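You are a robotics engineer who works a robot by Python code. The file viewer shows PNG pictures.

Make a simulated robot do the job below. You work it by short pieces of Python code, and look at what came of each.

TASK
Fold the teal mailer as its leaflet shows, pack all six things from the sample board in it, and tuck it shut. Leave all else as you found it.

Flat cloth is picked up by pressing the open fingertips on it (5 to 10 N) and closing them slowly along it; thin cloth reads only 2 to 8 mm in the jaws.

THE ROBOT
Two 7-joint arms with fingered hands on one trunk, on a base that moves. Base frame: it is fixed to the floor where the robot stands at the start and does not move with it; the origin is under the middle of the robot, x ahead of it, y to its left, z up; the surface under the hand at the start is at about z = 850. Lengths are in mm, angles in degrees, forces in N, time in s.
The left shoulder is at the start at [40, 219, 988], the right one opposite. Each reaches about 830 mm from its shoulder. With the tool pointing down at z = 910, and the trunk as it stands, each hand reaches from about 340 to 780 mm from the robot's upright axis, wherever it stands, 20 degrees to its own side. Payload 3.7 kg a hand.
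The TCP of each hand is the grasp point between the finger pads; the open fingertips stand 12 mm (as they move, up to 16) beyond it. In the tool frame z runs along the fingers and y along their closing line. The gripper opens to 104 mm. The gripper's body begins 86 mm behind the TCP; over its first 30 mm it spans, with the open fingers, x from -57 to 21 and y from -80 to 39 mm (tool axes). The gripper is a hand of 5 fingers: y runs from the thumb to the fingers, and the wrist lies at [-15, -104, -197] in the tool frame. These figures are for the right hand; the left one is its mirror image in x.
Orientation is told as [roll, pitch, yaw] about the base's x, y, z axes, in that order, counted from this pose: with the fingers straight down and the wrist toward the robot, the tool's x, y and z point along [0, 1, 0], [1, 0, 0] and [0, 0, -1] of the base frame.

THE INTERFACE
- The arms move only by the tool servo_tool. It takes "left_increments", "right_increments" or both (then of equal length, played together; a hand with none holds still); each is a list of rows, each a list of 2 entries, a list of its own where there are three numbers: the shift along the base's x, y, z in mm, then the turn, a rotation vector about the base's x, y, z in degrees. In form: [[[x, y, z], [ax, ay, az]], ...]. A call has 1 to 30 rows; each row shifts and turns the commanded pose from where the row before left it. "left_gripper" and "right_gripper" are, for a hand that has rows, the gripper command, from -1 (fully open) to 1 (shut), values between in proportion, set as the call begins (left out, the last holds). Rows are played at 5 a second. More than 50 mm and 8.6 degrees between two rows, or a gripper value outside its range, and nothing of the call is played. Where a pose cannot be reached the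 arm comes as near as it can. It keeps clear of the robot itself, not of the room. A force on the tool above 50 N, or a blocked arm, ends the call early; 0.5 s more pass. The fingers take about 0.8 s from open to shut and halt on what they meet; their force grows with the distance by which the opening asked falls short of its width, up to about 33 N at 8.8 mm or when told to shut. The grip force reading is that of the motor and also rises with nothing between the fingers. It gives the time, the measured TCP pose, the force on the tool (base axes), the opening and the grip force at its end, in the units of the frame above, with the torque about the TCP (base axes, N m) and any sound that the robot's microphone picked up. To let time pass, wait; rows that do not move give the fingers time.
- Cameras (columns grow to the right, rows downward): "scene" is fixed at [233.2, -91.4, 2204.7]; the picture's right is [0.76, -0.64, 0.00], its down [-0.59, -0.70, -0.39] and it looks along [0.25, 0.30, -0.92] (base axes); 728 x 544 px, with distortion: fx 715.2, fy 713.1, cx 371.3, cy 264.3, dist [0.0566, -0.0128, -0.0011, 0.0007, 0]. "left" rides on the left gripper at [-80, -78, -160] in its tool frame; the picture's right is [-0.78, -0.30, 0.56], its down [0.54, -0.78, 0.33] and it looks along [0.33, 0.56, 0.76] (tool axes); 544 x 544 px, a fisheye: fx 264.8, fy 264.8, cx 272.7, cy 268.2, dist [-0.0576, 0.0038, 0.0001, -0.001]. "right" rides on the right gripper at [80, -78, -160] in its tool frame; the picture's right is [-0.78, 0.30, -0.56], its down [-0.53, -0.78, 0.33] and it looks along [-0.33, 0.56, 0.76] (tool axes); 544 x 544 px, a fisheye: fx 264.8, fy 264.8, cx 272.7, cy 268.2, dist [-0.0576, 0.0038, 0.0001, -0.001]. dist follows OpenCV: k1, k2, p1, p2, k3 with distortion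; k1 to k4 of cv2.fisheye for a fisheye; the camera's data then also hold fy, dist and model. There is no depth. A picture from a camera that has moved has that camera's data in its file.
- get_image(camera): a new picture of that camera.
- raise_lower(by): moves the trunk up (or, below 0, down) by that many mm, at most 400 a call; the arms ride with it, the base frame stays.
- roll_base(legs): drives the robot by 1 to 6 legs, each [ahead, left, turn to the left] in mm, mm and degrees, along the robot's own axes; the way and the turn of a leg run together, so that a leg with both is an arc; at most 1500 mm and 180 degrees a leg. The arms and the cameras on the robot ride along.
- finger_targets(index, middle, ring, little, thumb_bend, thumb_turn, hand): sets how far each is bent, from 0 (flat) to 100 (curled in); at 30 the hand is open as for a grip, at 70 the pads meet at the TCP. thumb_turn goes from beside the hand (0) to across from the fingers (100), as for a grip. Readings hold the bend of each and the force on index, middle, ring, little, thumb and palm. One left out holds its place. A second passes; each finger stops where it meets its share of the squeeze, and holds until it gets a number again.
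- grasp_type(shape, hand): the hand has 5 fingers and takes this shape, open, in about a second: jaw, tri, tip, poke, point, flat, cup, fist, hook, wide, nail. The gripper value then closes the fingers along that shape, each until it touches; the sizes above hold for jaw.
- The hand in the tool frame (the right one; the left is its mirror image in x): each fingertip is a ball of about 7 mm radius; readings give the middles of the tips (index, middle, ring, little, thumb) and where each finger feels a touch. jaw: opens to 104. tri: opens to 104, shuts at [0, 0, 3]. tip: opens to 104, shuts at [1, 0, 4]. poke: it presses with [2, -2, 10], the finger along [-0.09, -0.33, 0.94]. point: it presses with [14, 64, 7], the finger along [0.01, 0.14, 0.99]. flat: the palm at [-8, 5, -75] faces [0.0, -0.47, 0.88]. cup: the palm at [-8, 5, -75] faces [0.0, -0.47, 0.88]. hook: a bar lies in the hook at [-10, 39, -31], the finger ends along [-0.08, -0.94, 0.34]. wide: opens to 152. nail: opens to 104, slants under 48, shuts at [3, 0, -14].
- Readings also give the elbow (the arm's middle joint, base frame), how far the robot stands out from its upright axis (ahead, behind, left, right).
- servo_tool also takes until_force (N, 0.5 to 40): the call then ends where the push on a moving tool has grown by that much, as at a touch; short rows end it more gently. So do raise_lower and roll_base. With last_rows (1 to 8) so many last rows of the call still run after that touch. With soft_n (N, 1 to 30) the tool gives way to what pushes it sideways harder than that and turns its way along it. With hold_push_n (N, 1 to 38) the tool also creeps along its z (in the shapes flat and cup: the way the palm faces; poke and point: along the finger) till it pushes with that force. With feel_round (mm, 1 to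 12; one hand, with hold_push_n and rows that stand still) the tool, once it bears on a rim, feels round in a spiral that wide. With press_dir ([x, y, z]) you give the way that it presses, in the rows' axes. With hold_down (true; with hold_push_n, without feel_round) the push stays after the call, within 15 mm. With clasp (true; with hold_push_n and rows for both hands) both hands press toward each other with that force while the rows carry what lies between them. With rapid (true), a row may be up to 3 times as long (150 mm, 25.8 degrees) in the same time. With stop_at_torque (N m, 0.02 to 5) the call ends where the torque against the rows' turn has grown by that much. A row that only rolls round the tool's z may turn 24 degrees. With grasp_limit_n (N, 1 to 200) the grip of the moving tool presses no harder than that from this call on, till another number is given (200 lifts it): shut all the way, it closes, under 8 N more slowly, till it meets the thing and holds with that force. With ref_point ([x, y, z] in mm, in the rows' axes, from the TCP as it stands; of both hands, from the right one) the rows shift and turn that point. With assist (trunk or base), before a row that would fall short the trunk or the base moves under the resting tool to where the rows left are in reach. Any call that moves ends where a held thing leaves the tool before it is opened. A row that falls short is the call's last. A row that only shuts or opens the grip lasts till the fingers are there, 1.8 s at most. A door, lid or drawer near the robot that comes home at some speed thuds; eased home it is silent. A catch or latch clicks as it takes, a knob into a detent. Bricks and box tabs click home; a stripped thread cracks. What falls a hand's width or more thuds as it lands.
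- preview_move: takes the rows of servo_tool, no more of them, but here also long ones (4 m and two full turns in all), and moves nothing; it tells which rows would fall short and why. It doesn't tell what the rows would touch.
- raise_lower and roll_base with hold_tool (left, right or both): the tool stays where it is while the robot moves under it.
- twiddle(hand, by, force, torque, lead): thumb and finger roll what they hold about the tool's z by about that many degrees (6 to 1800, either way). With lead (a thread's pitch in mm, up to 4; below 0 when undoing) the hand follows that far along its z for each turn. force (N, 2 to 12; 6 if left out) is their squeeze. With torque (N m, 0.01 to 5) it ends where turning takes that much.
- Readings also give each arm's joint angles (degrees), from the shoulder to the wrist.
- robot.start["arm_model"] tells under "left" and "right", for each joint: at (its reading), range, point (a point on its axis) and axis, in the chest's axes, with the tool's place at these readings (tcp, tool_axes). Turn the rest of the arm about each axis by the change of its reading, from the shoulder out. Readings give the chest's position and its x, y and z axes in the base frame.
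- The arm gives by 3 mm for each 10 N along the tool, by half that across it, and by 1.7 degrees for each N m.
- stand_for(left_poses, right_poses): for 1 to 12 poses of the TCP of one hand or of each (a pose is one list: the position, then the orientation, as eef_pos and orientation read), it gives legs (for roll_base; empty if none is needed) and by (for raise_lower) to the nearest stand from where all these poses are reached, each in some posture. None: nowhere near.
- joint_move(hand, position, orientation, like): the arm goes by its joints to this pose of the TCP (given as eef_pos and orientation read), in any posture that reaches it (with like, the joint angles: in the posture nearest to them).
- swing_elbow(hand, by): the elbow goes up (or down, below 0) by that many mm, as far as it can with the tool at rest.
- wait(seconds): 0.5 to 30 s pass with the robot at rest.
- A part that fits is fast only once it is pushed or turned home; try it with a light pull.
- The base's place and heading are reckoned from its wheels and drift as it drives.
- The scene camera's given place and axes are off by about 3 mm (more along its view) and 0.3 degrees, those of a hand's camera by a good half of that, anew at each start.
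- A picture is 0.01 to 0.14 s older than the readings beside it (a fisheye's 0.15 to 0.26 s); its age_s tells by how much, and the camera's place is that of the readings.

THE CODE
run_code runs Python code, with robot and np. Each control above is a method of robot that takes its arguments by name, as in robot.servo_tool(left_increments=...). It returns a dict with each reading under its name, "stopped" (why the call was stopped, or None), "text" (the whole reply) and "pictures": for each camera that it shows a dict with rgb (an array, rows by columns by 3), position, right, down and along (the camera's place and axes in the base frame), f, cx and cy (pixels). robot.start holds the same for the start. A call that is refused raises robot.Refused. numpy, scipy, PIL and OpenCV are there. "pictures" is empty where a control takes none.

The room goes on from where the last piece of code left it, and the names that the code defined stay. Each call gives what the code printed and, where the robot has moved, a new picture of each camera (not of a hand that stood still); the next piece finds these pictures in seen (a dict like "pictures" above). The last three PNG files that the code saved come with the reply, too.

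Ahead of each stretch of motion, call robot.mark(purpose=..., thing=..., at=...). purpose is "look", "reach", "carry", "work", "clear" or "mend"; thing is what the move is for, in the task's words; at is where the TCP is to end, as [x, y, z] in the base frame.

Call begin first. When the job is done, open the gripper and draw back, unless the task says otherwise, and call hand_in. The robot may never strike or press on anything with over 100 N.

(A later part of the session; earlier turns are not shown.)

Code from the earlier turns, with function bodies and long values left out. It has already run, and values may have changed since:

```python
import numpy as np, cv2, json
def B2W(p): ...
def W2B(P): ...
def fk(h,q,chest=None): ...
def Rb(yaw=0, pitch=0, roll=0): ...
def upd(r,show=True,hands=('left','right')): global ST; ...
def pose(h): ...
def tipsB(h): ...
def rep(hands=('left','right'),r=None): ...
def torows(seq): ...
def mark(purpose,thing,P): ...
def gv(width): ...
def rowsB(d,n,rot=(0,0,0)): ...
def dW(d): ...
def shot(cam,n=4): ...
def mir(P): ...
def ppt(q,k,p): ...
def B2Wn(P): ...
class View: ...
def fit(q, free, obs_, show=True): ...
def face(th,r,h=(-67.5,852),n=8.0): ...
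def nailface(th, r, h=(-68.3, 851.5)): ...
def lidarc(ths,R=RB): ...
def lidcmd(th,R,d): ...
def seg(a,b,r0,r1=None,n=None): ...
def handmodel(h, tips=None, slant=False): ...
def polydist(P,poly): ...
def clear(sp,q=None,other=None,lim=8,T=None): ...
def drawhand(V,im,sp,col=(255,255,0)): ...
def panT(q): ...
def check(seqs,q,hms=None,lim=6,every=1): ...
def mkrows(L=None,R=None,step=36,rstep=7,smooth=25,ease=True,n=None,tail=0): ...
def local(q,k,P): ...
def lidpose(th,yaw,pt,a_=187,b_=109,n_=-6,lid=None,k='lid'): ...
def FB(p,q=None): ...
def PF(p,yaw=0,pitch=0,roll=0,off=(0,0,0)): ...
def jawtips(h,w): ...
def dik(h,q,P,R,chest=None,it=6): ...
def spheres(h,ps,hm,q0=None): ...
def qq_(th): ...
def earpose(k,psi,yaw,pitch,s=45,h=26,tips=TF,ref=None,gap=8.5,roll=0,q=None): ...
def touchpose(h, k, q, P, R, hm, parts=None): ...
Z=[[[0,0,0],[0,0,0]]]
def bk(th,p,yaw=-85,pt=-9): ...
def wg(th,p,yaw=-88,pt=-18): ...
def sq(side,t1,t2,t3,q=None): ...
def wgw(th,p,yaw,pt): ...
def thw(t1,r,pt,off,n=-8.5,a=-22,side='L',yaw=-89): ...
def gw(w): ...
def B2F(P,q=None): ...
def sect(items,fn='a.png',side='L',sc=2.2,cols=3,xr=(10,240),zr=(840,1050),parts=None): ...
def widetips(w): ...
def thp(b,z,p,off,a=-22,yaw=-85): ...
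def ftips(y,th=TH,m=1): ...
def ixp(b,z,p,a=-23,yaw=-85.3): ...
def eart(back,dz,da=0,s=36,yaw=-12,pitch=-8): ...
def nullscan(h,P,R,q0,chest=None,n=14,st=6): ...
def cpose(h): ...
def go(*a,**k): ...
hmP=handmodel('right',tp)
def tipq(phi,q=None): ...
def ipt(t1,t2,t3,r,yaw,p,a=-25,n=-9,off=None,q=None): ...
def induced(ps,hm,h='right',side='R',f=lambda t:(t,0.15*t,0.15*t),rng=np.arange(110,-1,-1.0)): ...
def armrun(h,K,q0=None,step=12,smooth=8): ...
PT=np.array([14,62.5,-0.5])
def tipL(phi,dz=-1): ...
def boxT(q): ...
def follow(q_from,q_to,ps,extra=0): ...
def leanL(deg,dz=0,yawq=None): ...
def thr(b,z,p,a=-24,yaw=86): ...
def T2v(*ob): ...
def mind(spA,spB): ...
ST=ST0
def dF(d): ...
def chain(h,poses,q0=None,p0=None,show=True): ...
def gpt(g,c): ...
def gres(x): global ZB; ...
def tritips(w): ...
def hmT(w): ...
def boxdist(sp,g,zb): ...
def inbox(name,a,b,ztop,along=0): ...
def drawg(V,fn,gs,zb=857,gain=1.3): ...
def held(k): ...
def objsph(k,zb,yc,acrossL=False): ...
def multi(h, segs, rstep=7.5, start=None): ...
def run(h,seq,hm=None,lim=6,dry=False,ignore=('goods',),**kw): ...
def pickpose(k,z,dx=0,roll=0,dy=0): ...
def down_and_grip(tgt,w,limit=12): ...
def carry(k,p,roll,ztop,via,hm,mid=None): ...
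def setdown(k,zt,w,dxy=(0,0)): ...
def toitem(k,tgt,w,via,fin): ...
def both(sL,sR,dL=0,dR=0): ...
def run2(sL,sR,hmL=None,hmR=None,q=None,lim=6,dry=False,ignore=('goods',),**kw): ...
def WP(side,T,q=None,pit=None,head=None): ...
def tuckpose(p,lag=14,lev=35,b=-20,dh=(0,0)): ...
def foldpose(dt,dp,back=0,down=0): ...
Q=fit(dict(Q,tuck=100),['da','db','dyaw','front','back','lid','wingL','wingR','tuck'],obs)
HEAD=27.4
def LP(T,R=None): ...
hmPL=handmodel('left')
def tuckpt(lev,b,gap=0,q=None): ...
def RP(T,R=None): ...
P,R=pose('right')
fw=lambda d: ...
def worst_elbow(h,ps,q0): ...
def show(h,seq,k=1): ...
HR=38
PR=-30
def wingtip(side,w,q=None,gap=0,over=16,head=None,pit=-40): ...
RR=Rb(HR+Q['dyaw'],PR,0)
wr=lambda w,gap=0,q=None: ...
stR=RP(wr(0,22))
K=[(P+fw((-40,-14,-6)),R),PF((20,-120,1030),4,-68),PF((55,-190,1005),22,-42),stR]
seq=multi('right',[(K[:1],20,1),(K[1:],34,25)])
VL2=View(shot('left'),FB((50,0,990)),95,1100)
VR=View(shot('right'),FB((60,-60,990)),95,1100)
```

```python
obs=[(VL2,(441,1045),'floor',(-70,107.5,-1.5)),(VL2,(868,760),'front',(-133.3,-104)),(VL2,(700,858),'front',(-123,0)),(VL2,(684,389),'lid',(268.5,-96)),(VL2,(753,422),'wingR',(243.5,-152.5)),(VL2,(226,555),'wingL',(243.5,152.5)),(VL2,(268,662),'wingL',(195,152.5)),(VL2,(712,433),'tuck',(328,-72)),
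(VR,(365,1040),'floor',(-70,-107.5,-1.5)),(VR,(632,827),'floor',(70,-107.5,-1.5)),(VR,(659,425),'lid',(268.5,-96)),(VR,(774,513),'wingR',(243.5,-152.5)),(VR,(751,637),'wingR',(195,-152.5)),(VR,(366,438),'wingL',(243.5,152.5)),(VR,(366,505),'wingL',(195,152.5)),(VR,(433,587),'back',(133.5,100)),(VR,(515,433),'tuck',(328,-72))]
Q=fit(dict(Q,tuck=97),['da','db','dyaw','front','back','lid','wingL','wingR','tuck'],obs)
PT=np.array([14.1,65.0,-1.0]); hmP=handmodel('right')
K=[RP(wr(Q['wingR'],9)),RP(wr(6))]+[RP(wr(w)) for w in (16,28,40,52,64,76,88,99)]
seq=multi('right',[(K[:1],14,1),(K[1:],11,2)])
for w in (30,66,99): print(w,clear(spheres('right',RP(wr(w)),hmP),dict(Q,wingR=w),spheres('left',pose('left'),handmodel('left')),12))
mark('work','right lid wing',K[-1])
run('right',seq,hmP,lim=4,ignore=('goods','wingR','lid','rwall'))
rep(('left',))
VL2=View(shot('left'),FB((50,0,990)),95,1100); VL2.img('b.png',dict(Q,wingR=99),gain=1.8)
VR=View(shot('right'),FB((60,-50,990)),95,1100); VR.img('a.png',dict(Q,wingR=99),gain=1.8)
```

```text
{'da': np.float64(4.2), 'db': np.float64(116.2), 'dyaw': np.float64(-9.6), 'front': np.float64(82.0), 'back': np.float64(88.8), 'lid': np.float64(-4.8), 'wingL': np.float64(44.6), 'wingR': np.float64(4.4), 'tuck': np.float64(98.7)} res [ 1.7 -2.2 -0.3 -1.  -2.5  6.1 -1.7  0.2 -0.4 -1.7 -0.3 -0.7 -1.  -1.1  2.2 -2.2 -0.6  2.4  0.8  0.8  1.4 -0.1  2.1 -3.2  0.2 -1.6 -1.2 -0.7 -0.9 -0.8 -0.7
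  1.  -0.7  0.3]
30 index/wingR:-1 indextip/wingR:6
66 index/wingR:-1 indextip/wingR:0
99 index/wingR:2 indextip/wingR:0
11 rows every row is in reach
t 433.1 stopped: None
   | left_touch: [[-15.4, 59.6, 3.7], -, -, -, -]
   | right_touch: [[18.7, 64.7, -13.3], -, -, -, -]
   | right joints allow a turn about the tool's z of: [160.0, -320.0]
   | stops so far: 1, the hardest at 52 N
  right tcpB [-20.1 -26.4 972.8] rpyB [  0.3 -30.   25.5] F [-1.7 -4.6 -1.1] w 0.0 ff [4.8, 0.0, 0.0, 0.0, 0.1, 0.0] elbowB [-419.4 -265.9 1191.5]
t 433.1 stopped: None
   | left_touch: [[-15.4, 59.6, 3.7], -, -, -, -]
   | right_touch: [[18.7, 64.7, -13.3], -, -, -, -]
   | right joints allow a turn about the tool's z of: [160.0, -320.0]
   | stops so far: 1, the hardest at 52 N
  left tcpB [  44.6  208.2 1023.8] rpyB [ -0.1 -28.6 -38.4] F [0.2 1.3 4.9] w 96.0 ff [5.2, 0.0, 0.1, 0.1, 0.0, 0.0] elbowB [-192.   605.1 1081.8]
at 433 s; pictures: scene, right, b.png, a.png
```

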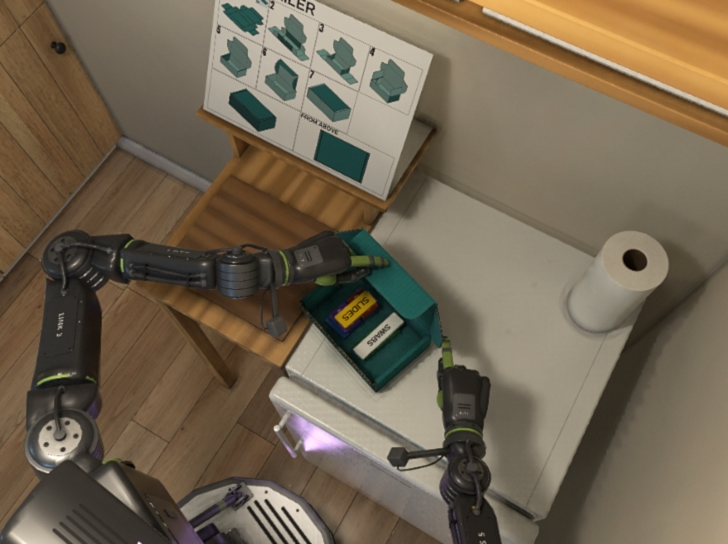

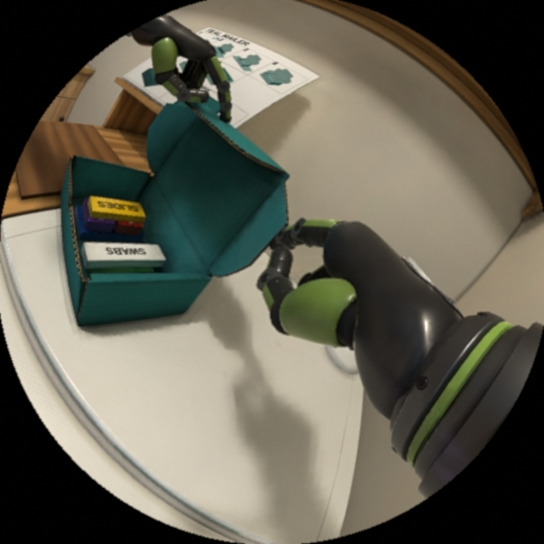

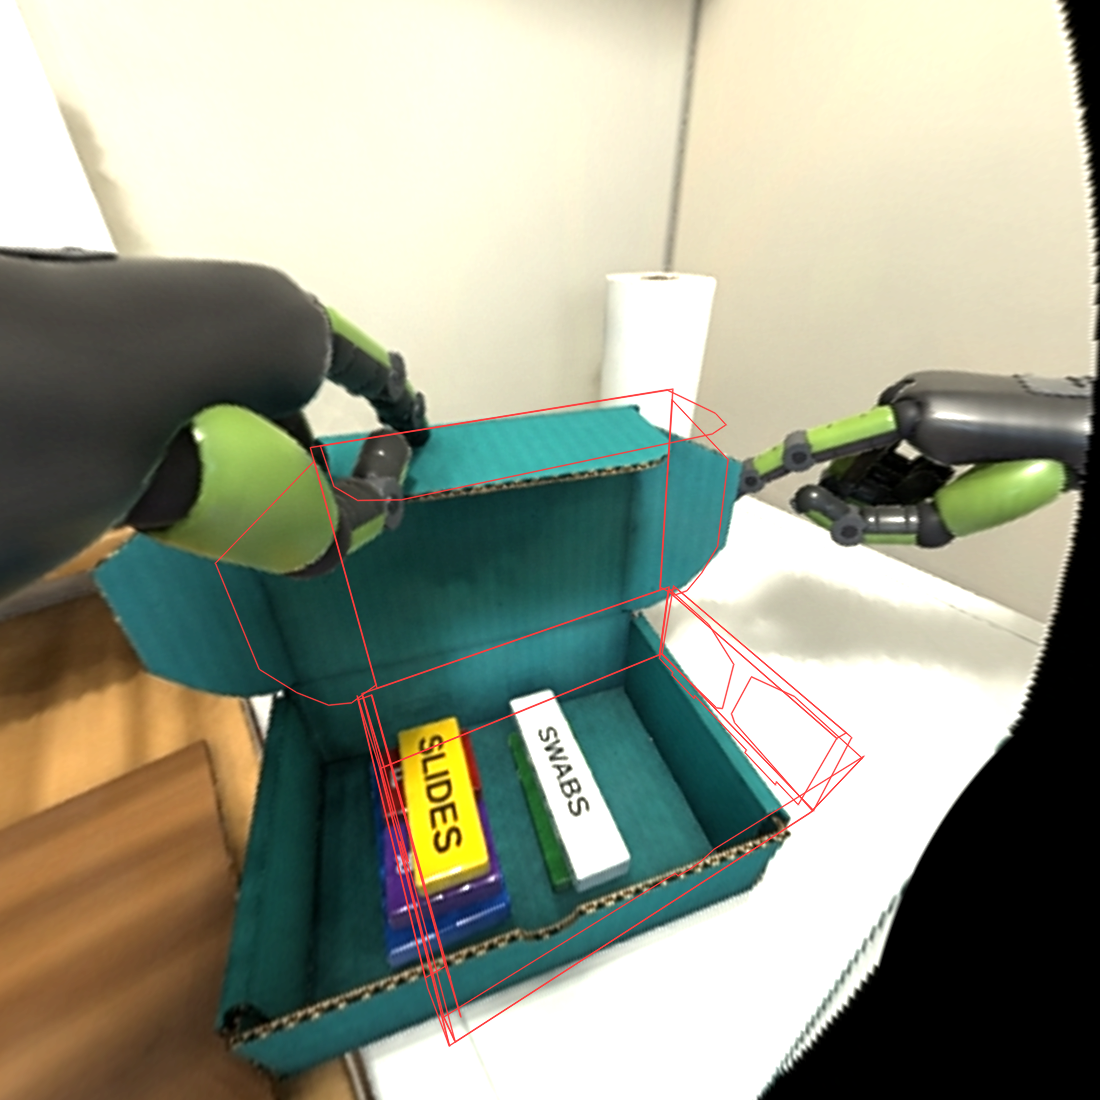

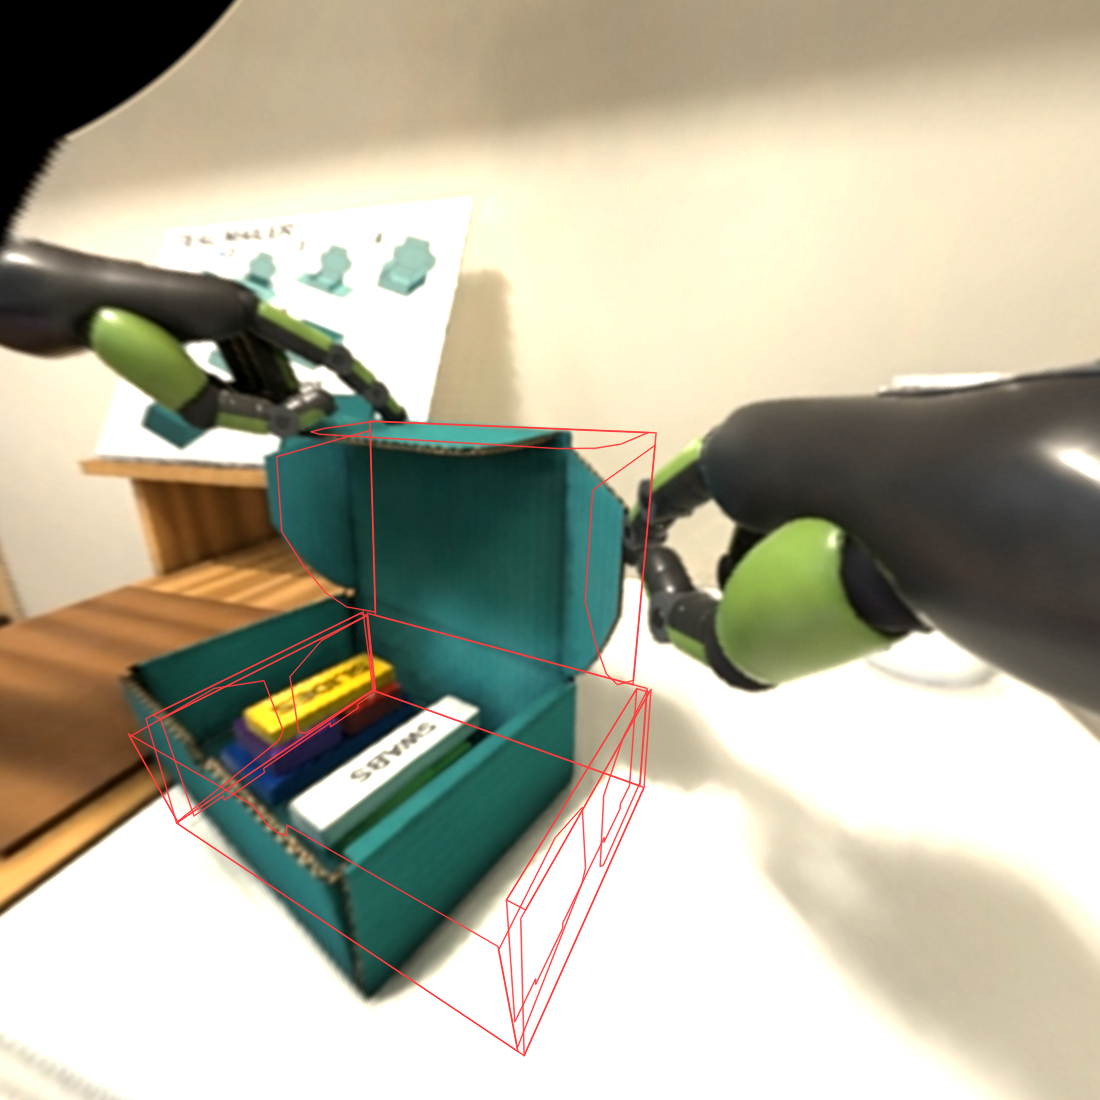

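```python
VL2.img('b.png',None,gain=1.8); VR.img('a.png',None,gain=1.8)
VS=View(shot('scene'),(20,140,900),20,1100); VS.img('c.png',None,gain=1.4)
obs=[(VL2,(232,1046),'front',(-133.3,104)),(VL2,(788,835),'front',(-133.3,-104)),(VL2,(548,933),'front',(-123,0)),(VL2,(755,888),'floor',(-70,-107.5,-1.5)),(VL2,(637,406),'lid',(268.5,-96)),(VL2,(741,461),'wingR',(243.5,-152.5)),(VL2,(96,572),'wingL',(243.5,152.5)),(VL2,(147,667),'wingL',(195,152.5)),(VL2,(645,467),'tuck',(328,-72)),(VL2,(285,692),'back',(133.5,98)),(VL2,(632,610),'back',(133.5,-100)),
(VR,(368,1000),'floor',(-70,-107.5,-1.5)),(VR,(574,780),'floor',(70,-107.5,-1.5)),(VR,(570,434),'lid',(268.5,-96)),(VR,(626,510),'wingR',(243.5,-152.5)),(VR,(266,456),'wingL',(243.5,152.5)),(VR,(353,595),'back',(133.5,100)),(VR,(124,677),'front',(-133.3,104)),(VR,(335,878),'front',(-133.3,-104))]
Q1=fit(dict(Q,dyaw=-22,db=150,wingR=10,back=84,lid=0),['da','db','dyaw','front','lid','wingL','wingR','tuck'],obs)
Q2=fit(Q1,['da','db','dyaw','front','lid','wingL','wingR','tuck','dz','pitch','roll'],obs)
print(local(Q2,'tuck',tipsB('left')[0]),local(Q2,'wingR',tipsB('right')[0]))
```

```text
{'da': np.float64(15.1), 'db': np.float64(164.3), 'dyaw': np.float64(-18.4), 'front': np.float64(85.6), 'lid': np.float64(4.3), 'wingL': np.float64(46.5), 'wingR': np.float64(31.5), 'tuck': np.float64(96.6)} res [ 0.8 -1.2 -1.2 -1.2  0.7 -1.6 -0.6  1.3 -0.6  0.6  0.2 -0.2 -1.8  1.1  1.3  1.5  0.3 -0.2  3.  -4.7 -2.6  3.1 -1.1  1.3 -0.9  0.2  0.8 -1.   2.2 -3.  -0.1
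 -1.4  2.2  1.2 -0.5 -0.6 -2.1 -1.8]
{'da': np.float64(15.3), 'db': np.float64(164.9), 'dyaw': np.float64(-18.2), 'front': np.float64(85.7), 'lid': np.float64(4.0), 'wingL': np.float64(47.2), 'wingR': np.float64(32.0), 'tuck': np.float64(96.5), 'dz': np.float64(-0.4), 'pitch': np.float64(-0.1), 'roll': np.float64(0.4)} res [ 0.9 -1.1 -1.5 -0.7  0.7 -1.5 -1.   1.9 -0.3  1.2  0.4  0.7 -1.7  0.6  1.3  1.4  0.5 -0.3  2.6 -4.4 -2.8  3.8 -0.9  1.6 -1.4  0.   0.8  0.2  1.6 -1.8  0.1
 -1.7  2.   0.8 -0.6 -0.7 -1.8 -0.8]
[288.3  18.6  -4.4] [ 222.9 -148.8   -4.7]
at 433 s; pictures: b.png, a.png, c.png
```

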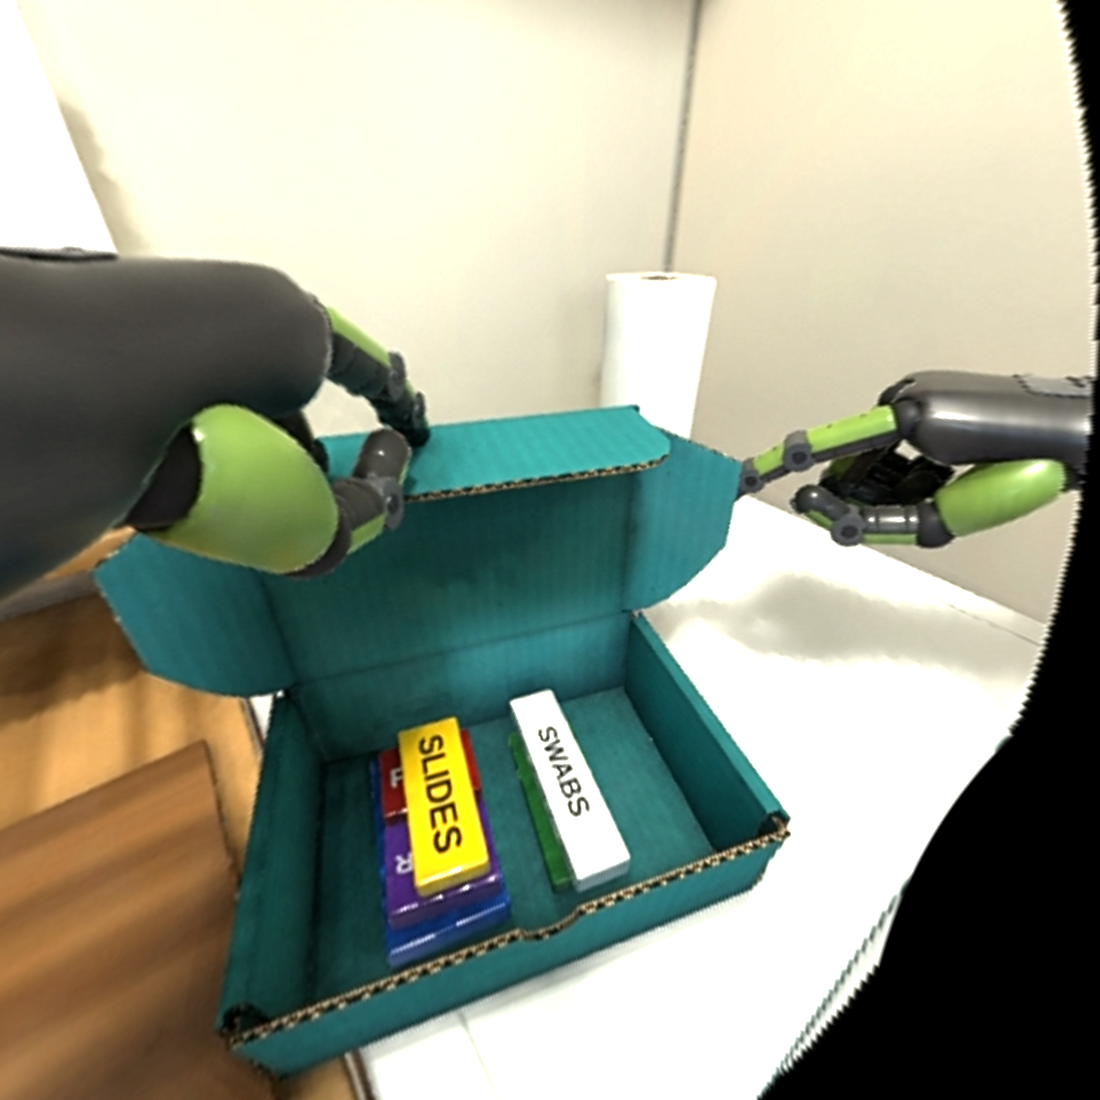

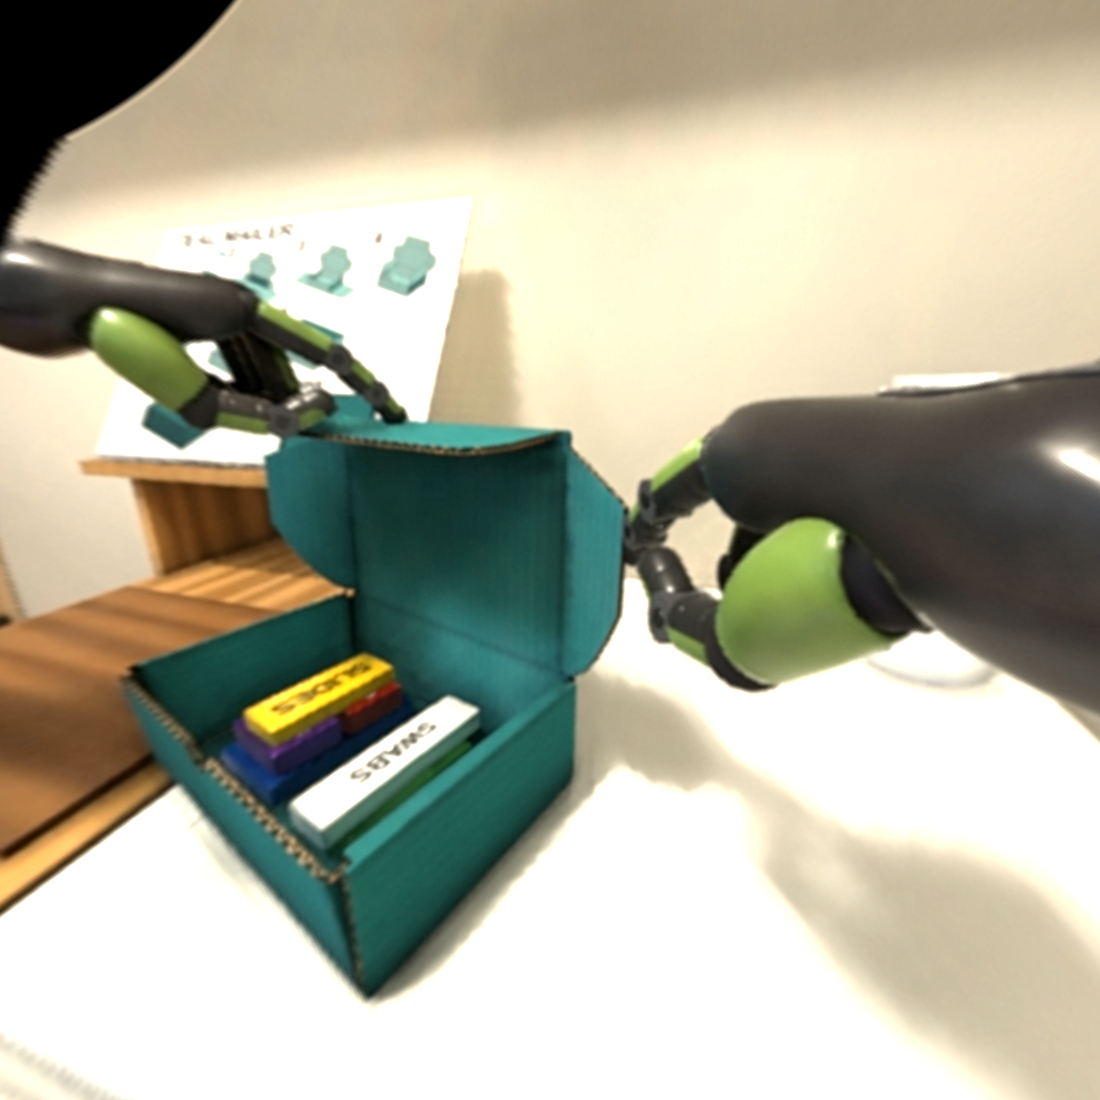

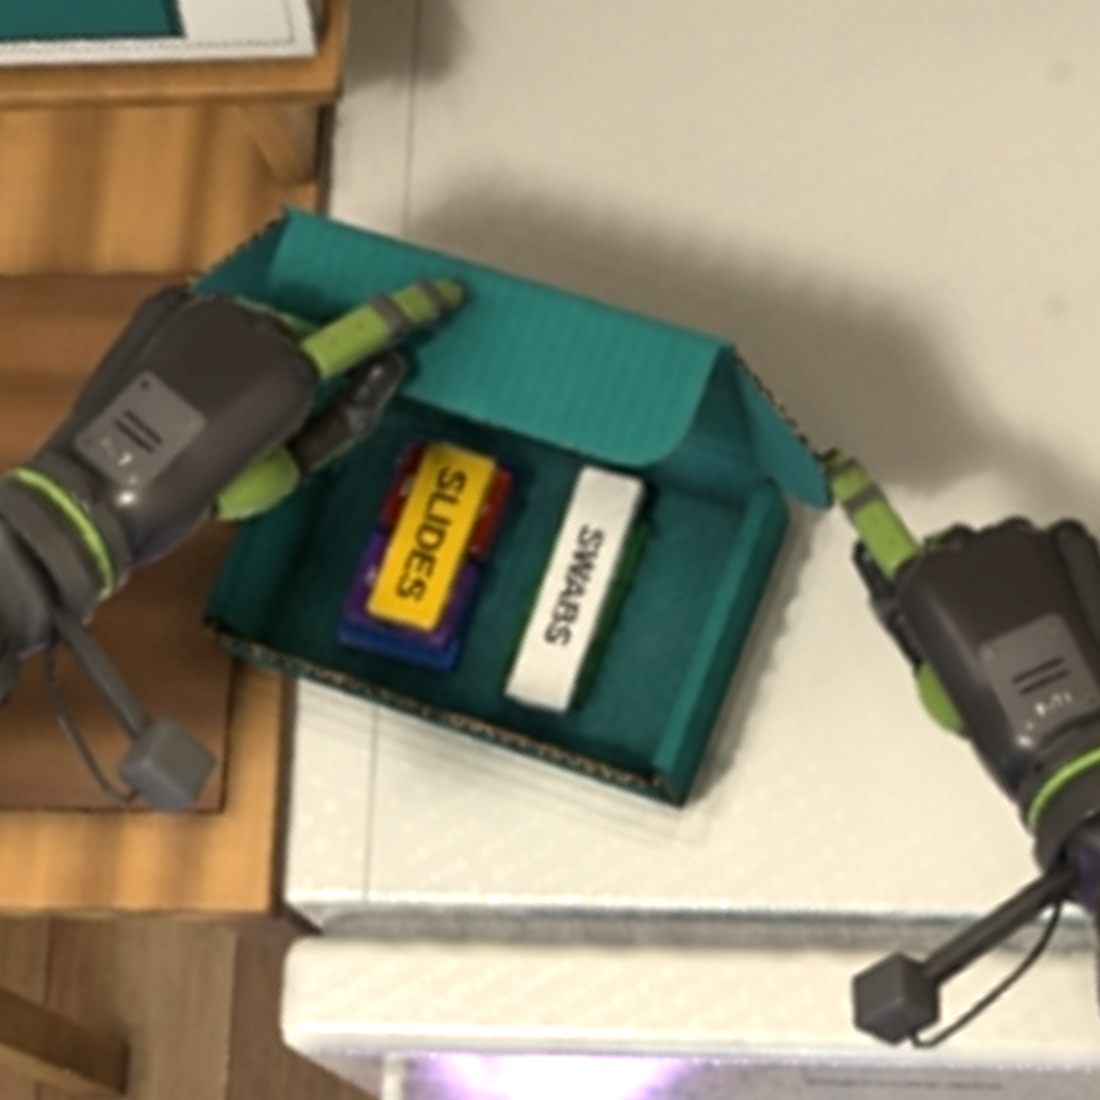

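```python
Q=Q1; Pn,Rn=pose('right'); T0=tipsB('right')[0]; l0=local(Q,'wingR',T0); off0=Rn.T@(B2W(T0)-Pn); print(l0,off0)
def rsweep(w):
    s=np.clip((w-40)/55,0,1); T=ppt(dict(Q,wingR=w),'wingR',(l0[0],l0[1]+7*s,l0[2]-1.5*s)); return (B2W(T)-Rn@off0,Rn)
seq=[rsweep(w) for w in (Q['wingR'],36,44,52,60,68,75)]
print([np.round(W2B(p[0]),1) for p in seq]); print(robot.preview_move(right_increments=torows(seq))['text'].split('\n')[0])
mark('mend','right lid wing',rsweep(99))
upd(robot.servo_tool(right_increments=torows(seq)))
VL2=View(shot('left'),FB((50,0,990)),95,1100); VL2.img('b.png',dict(Q,wingR=75),gain=1.8)
VS=View(shot('scene'),(20,140,900),20,1100); VS.img('c.png',dict(Q,wingR=75),gain=1.4)
```

```text
[ 221.7 -148.6   -5.1] [15.4 62.8 -0.3]
[array([-20.1, -26.4, 972.8]), array([-23. , -23.4, 972.9]), array([-26.9, -17.4, 973.1]), array([-29.5, -10.9, 973.2]), array([-31.1,  -4.3, 973.3]), array([-31.7,   2.4, 973.4]), array([-31.6,   8.1, 973.4])]
every row is in reach
t 434.8 stopped: None
   | left_touch: [[-13.7, 61.2, 3.7], -, -, -, -]
   | right_touch: [[18.0, 68.8, 5.2], -, -, -, -]
   | right joints allow a turn about the tool's z of: [150.0, -320.0]
   | stops so far: 1, the hardest at 52 N
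  left tcpB [  44.2  207.8 1023.9] rpyB [ -0.1 -28.6 -38.6] F [0.4 1.5 6.1] w 96.0 ff [5.6, 0.1, 0.1, 0.0, 0.1, 0.1] elbowB [-192.6  606.5 1086.8]
  right tcpB [-31.2  10.5 976.1] rpyB [  0.2 -29.9  25.7] F [-0.1 -2.3 -0.8] w 96.0 ff [2.2, 0.0, 0.0, 0.0, 0.0, 0.0] elbowB [-413.3 -261.  1192.9]
at 435 s; pictures: scene, right, b.png, c.png
```

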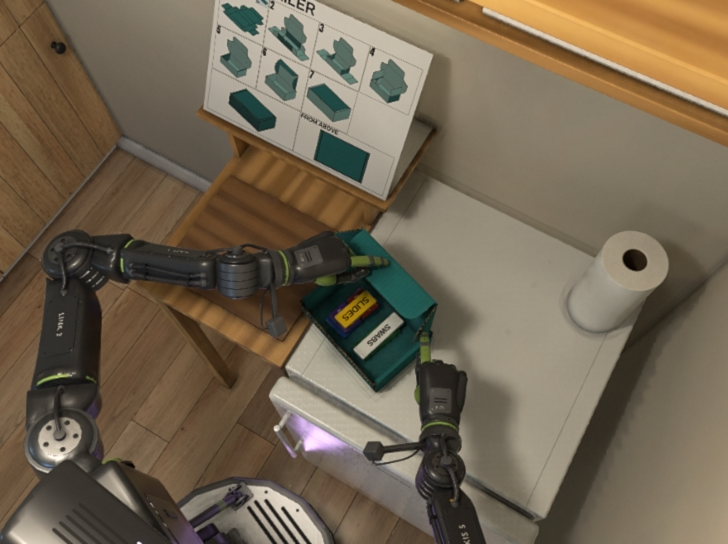

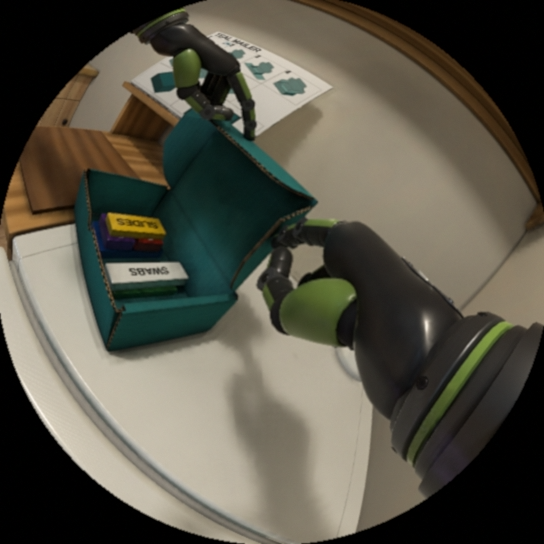

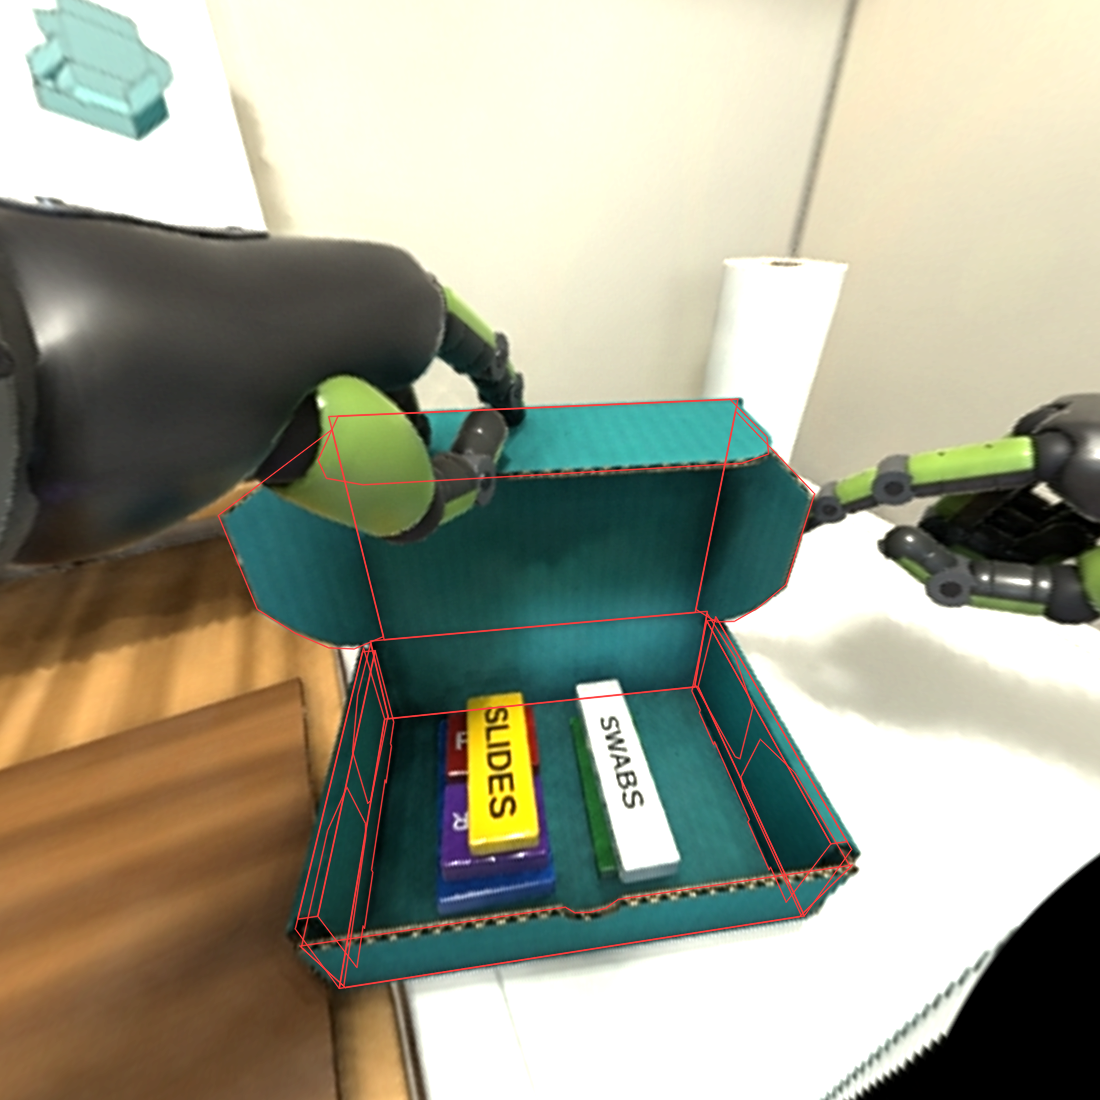

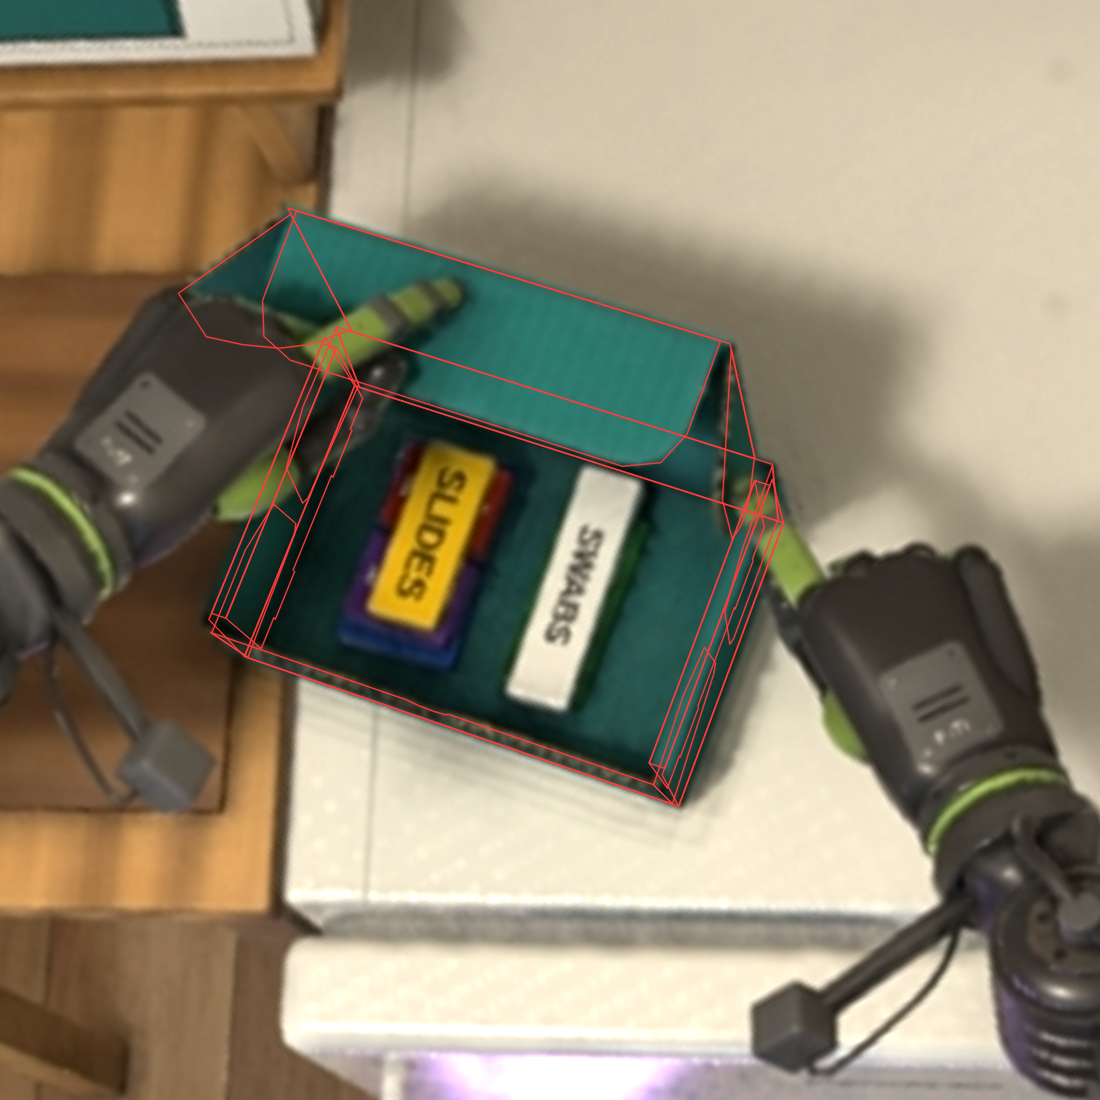

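```python
def rsweep2(w,s):
    T=ppt(dict(Q,wingR=w),'wingR',(l0[0],l0[1]+7*s,l0[2]-1.5*s)); return (B2W(T)-Rn@off0,Rn)
sR=[rsweep(75),rsweep(82),rsweep(91),rsweep(98),rsweep(98),rsweep2(88,1),rsweep2(74,1.1),rsweep2(60,1.2),rsweep2(52,1.25),rsweep2(49,1.25)]
HL=28; PL=-32
RL=Rb(Q['dyaw']-HL,PL,0); PTL=np.array([-14.3,61.5,-0.3])
wl=lambda w,gap=0,q=None: wingtip('L',w,q,gap,15,HL,PL)
TL=tipsB('left')[0]; lt=local(Q,'tuck',TL); Rnow=pose('left')[1]
Ta=ppt(dict(Q,tuck=75),'tuck',(lt[0],lt[1]+3,-10)); Tb=Ta+dF((2,14,26))
Tc=wl(46,14); Tm=Tc.copy(); Tm[2]=1085
K=[LP(Ta,Rnow),LP(Tb,Rnow),LP((Tb+Tm)/2+[0,0,12],Rb(-42,-30,0)),LP(Tm+dF((0,4,-8))),LP(Tc+[0,0,12]),LP(wl(46,6))]
sL=multi('left',[(K[:2],14,4),(K[2:5],28,18),(K[5:],10,1)])
a,b=both(sL,sR,7,0)
qq=lambda i: dict(Q,tuck=60,wingR=50)
run2(a,b,hmPL,hmP,q=qq,lim=8,dry=True,ignore=('goods','rwall','wingR'))
```

```text
1 left index/tuck:-8 indextip/tuck:-4 middle/tuck:3 ring/tuck:3 little/tuck:4
2 left index/tuck:-8 indextip/tuck:-4 middle/tuck:3 ring/tuck:3 little/tuck:4
3 left index/tuck:-8 indextip/tuck:-4 middle/tuck:3 ring/tuck:3 little/tuck:4
4 left index/tuck:-8 indextip/tuck:-4 middle/tuck:3 ring/tuck:3 little/tuck:4
5 left index/tuck:-8 indextip/tuck:-4 middle/tuck:3 ring/tuck:3 little/tuck:4
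6 left index/tuck:-8 indextip/tuck:-4 middle/tuck:3 ring/tuck:3 little/tuck:4
7 left index/tuck:-8 indextip/tuck:-4 middle/tuck:3 ring/tuck:3 little/tuck:4
8 left index/tuck:-6 indextip/tuck:-8 middle/tuck:0 ring/tuck:0 little/tuck:1 thumbtip/tuck:7
9 left index/tuck:3 indextip/tuck:-4 middle/tuck:-4 ring/tuck:-4 little/tuck:3 thumb/tuck:6 thumbtip/tuck:-2
10 left indextip/tuck:4 middle/tuck:-7 ring/tuck:-4 thumb/tuck:1 thumbtip/tuck:-5
11 left middle/tuck:-4 ring/tuck:3 thumb/tuck:3 thumbtip/tuck:2
12 left middle/tuck:4
22 left index/wingL:7
22 rows every row is in reach joints {'left': [66, 77, -69, 102, 92, -20, -8], 'right': [108, 38, -120, 101, 23, -11, 82]}
at 435 s; pictures: scene
```

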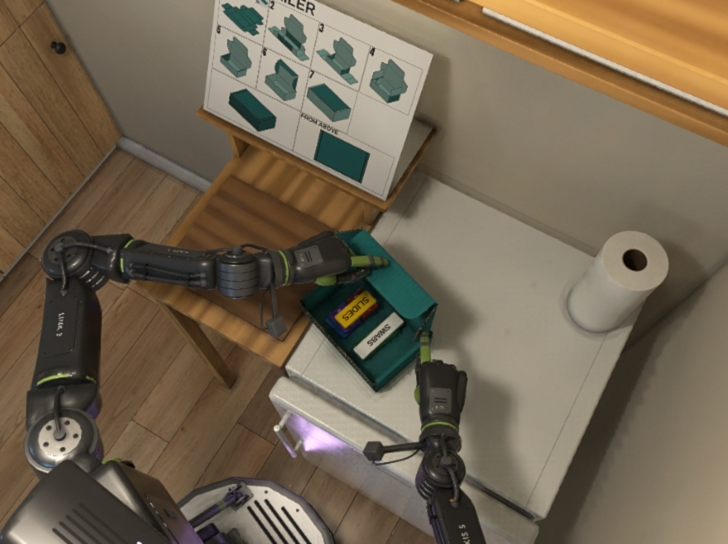

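```python
Ta=TL+dF((5,0,14)); Tb=TL+dF((14,3,52))
Tm=Tc.copy(); Tm[2]=1090
K=[LP(Ta,Rnow),LP(Tb,Rnow),LP((Tb+Tm)/2+[0,0,12],Rb(-42,-30,0)),LP(Tm+dF((0,4,-8))),LP(Tc+[0,0,12]),LP(wl(46,6))]
sL=multi('left',[(K[:2],15,4),(K[2:5],30,18),(K[5:],10,1)])
a,b=both(sL,sR,7,0)
qq=lambda i: dict(Q,tuck=60 if i>10 else 100,wingR=50)
mark('work','right lid wing, then left lid wing',K[-1])
run2(a,b,hmPL,hmP,q=qq,lim=6,ignore=('goods','rwall','wingR'))
VL2=View(shot('left'),FB((50,60,990)),95,1100); VL2.img('b.png',dict(Q,wingR=49,tuck=60),gain=1.8)
VR=View(shot('right'),FB((50,-50,990)),95,1100); VR.img('a.png',dict(Q,wingR=49,tuck=60),gain=1.8)
VS=View(shot('scene'),(20,160,900),20,1100); VS.img('c.png',dict(Q,wingR=49,tuck=60),gain=1.4)
```

```text
1 left index/tuck:6 indextip/tuck:-3 middle/tuck:5
2 left index/tuck:6 indextip/tuck:-3 middle/tuck:5
3 left index/tuck:6 indextip/tuck:-3 middle/tuck:5
4 left index/tuck:6 indextip/tuck:-3 middle/tuck:5
5 left index/tuck:6 indextip/tuck:-3 middle/tuck:5
6 left index/tuck:6 indextip/tuck:-3 middle/tuck:5
7 left index/tuck:6 indextip/tuck:-3 middle/tuck:5
8 left indextip/tuck:2
11 left middle/tuck:6
22 rows every row is in reach joints {'left': [65, 77, -68, 102, 92, -20, -8], 'right': [108, 38, -120, 101, 23, -11, 82]}
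t 439.6 stopped: None
   | left joints allow a turn about the tool's z of: [0.0, 0.0]
   | right joints allow a turn about the tool's z of: [160.0, -320.0]
   | stops so far: 1, the hardest at 52 N
  left tcpB [ 89.3 326.3 968. ] rpyB [  0.4 -31.3 -46.6] F [-0.  -0.1  0. ] w 96.0 ff [0.0, 0.0, 0.1, 0.0, 0.0, 0.1] elbowB [-258.3  666.4 1084.4]
  right tcpB [-19.6  -9.6 973.4] rpyB [  0.2 -29.9  25.9] F [-0.2 -0.5 -0.1] w 96.0 ff [0.1, 0.0, 0.0, 0.0, 0.0, 0.0] elbowB [-412.4 -259.5 1198. ]
at 440 s; pictures: scene, right, left, b.png, a.png, c.png
```

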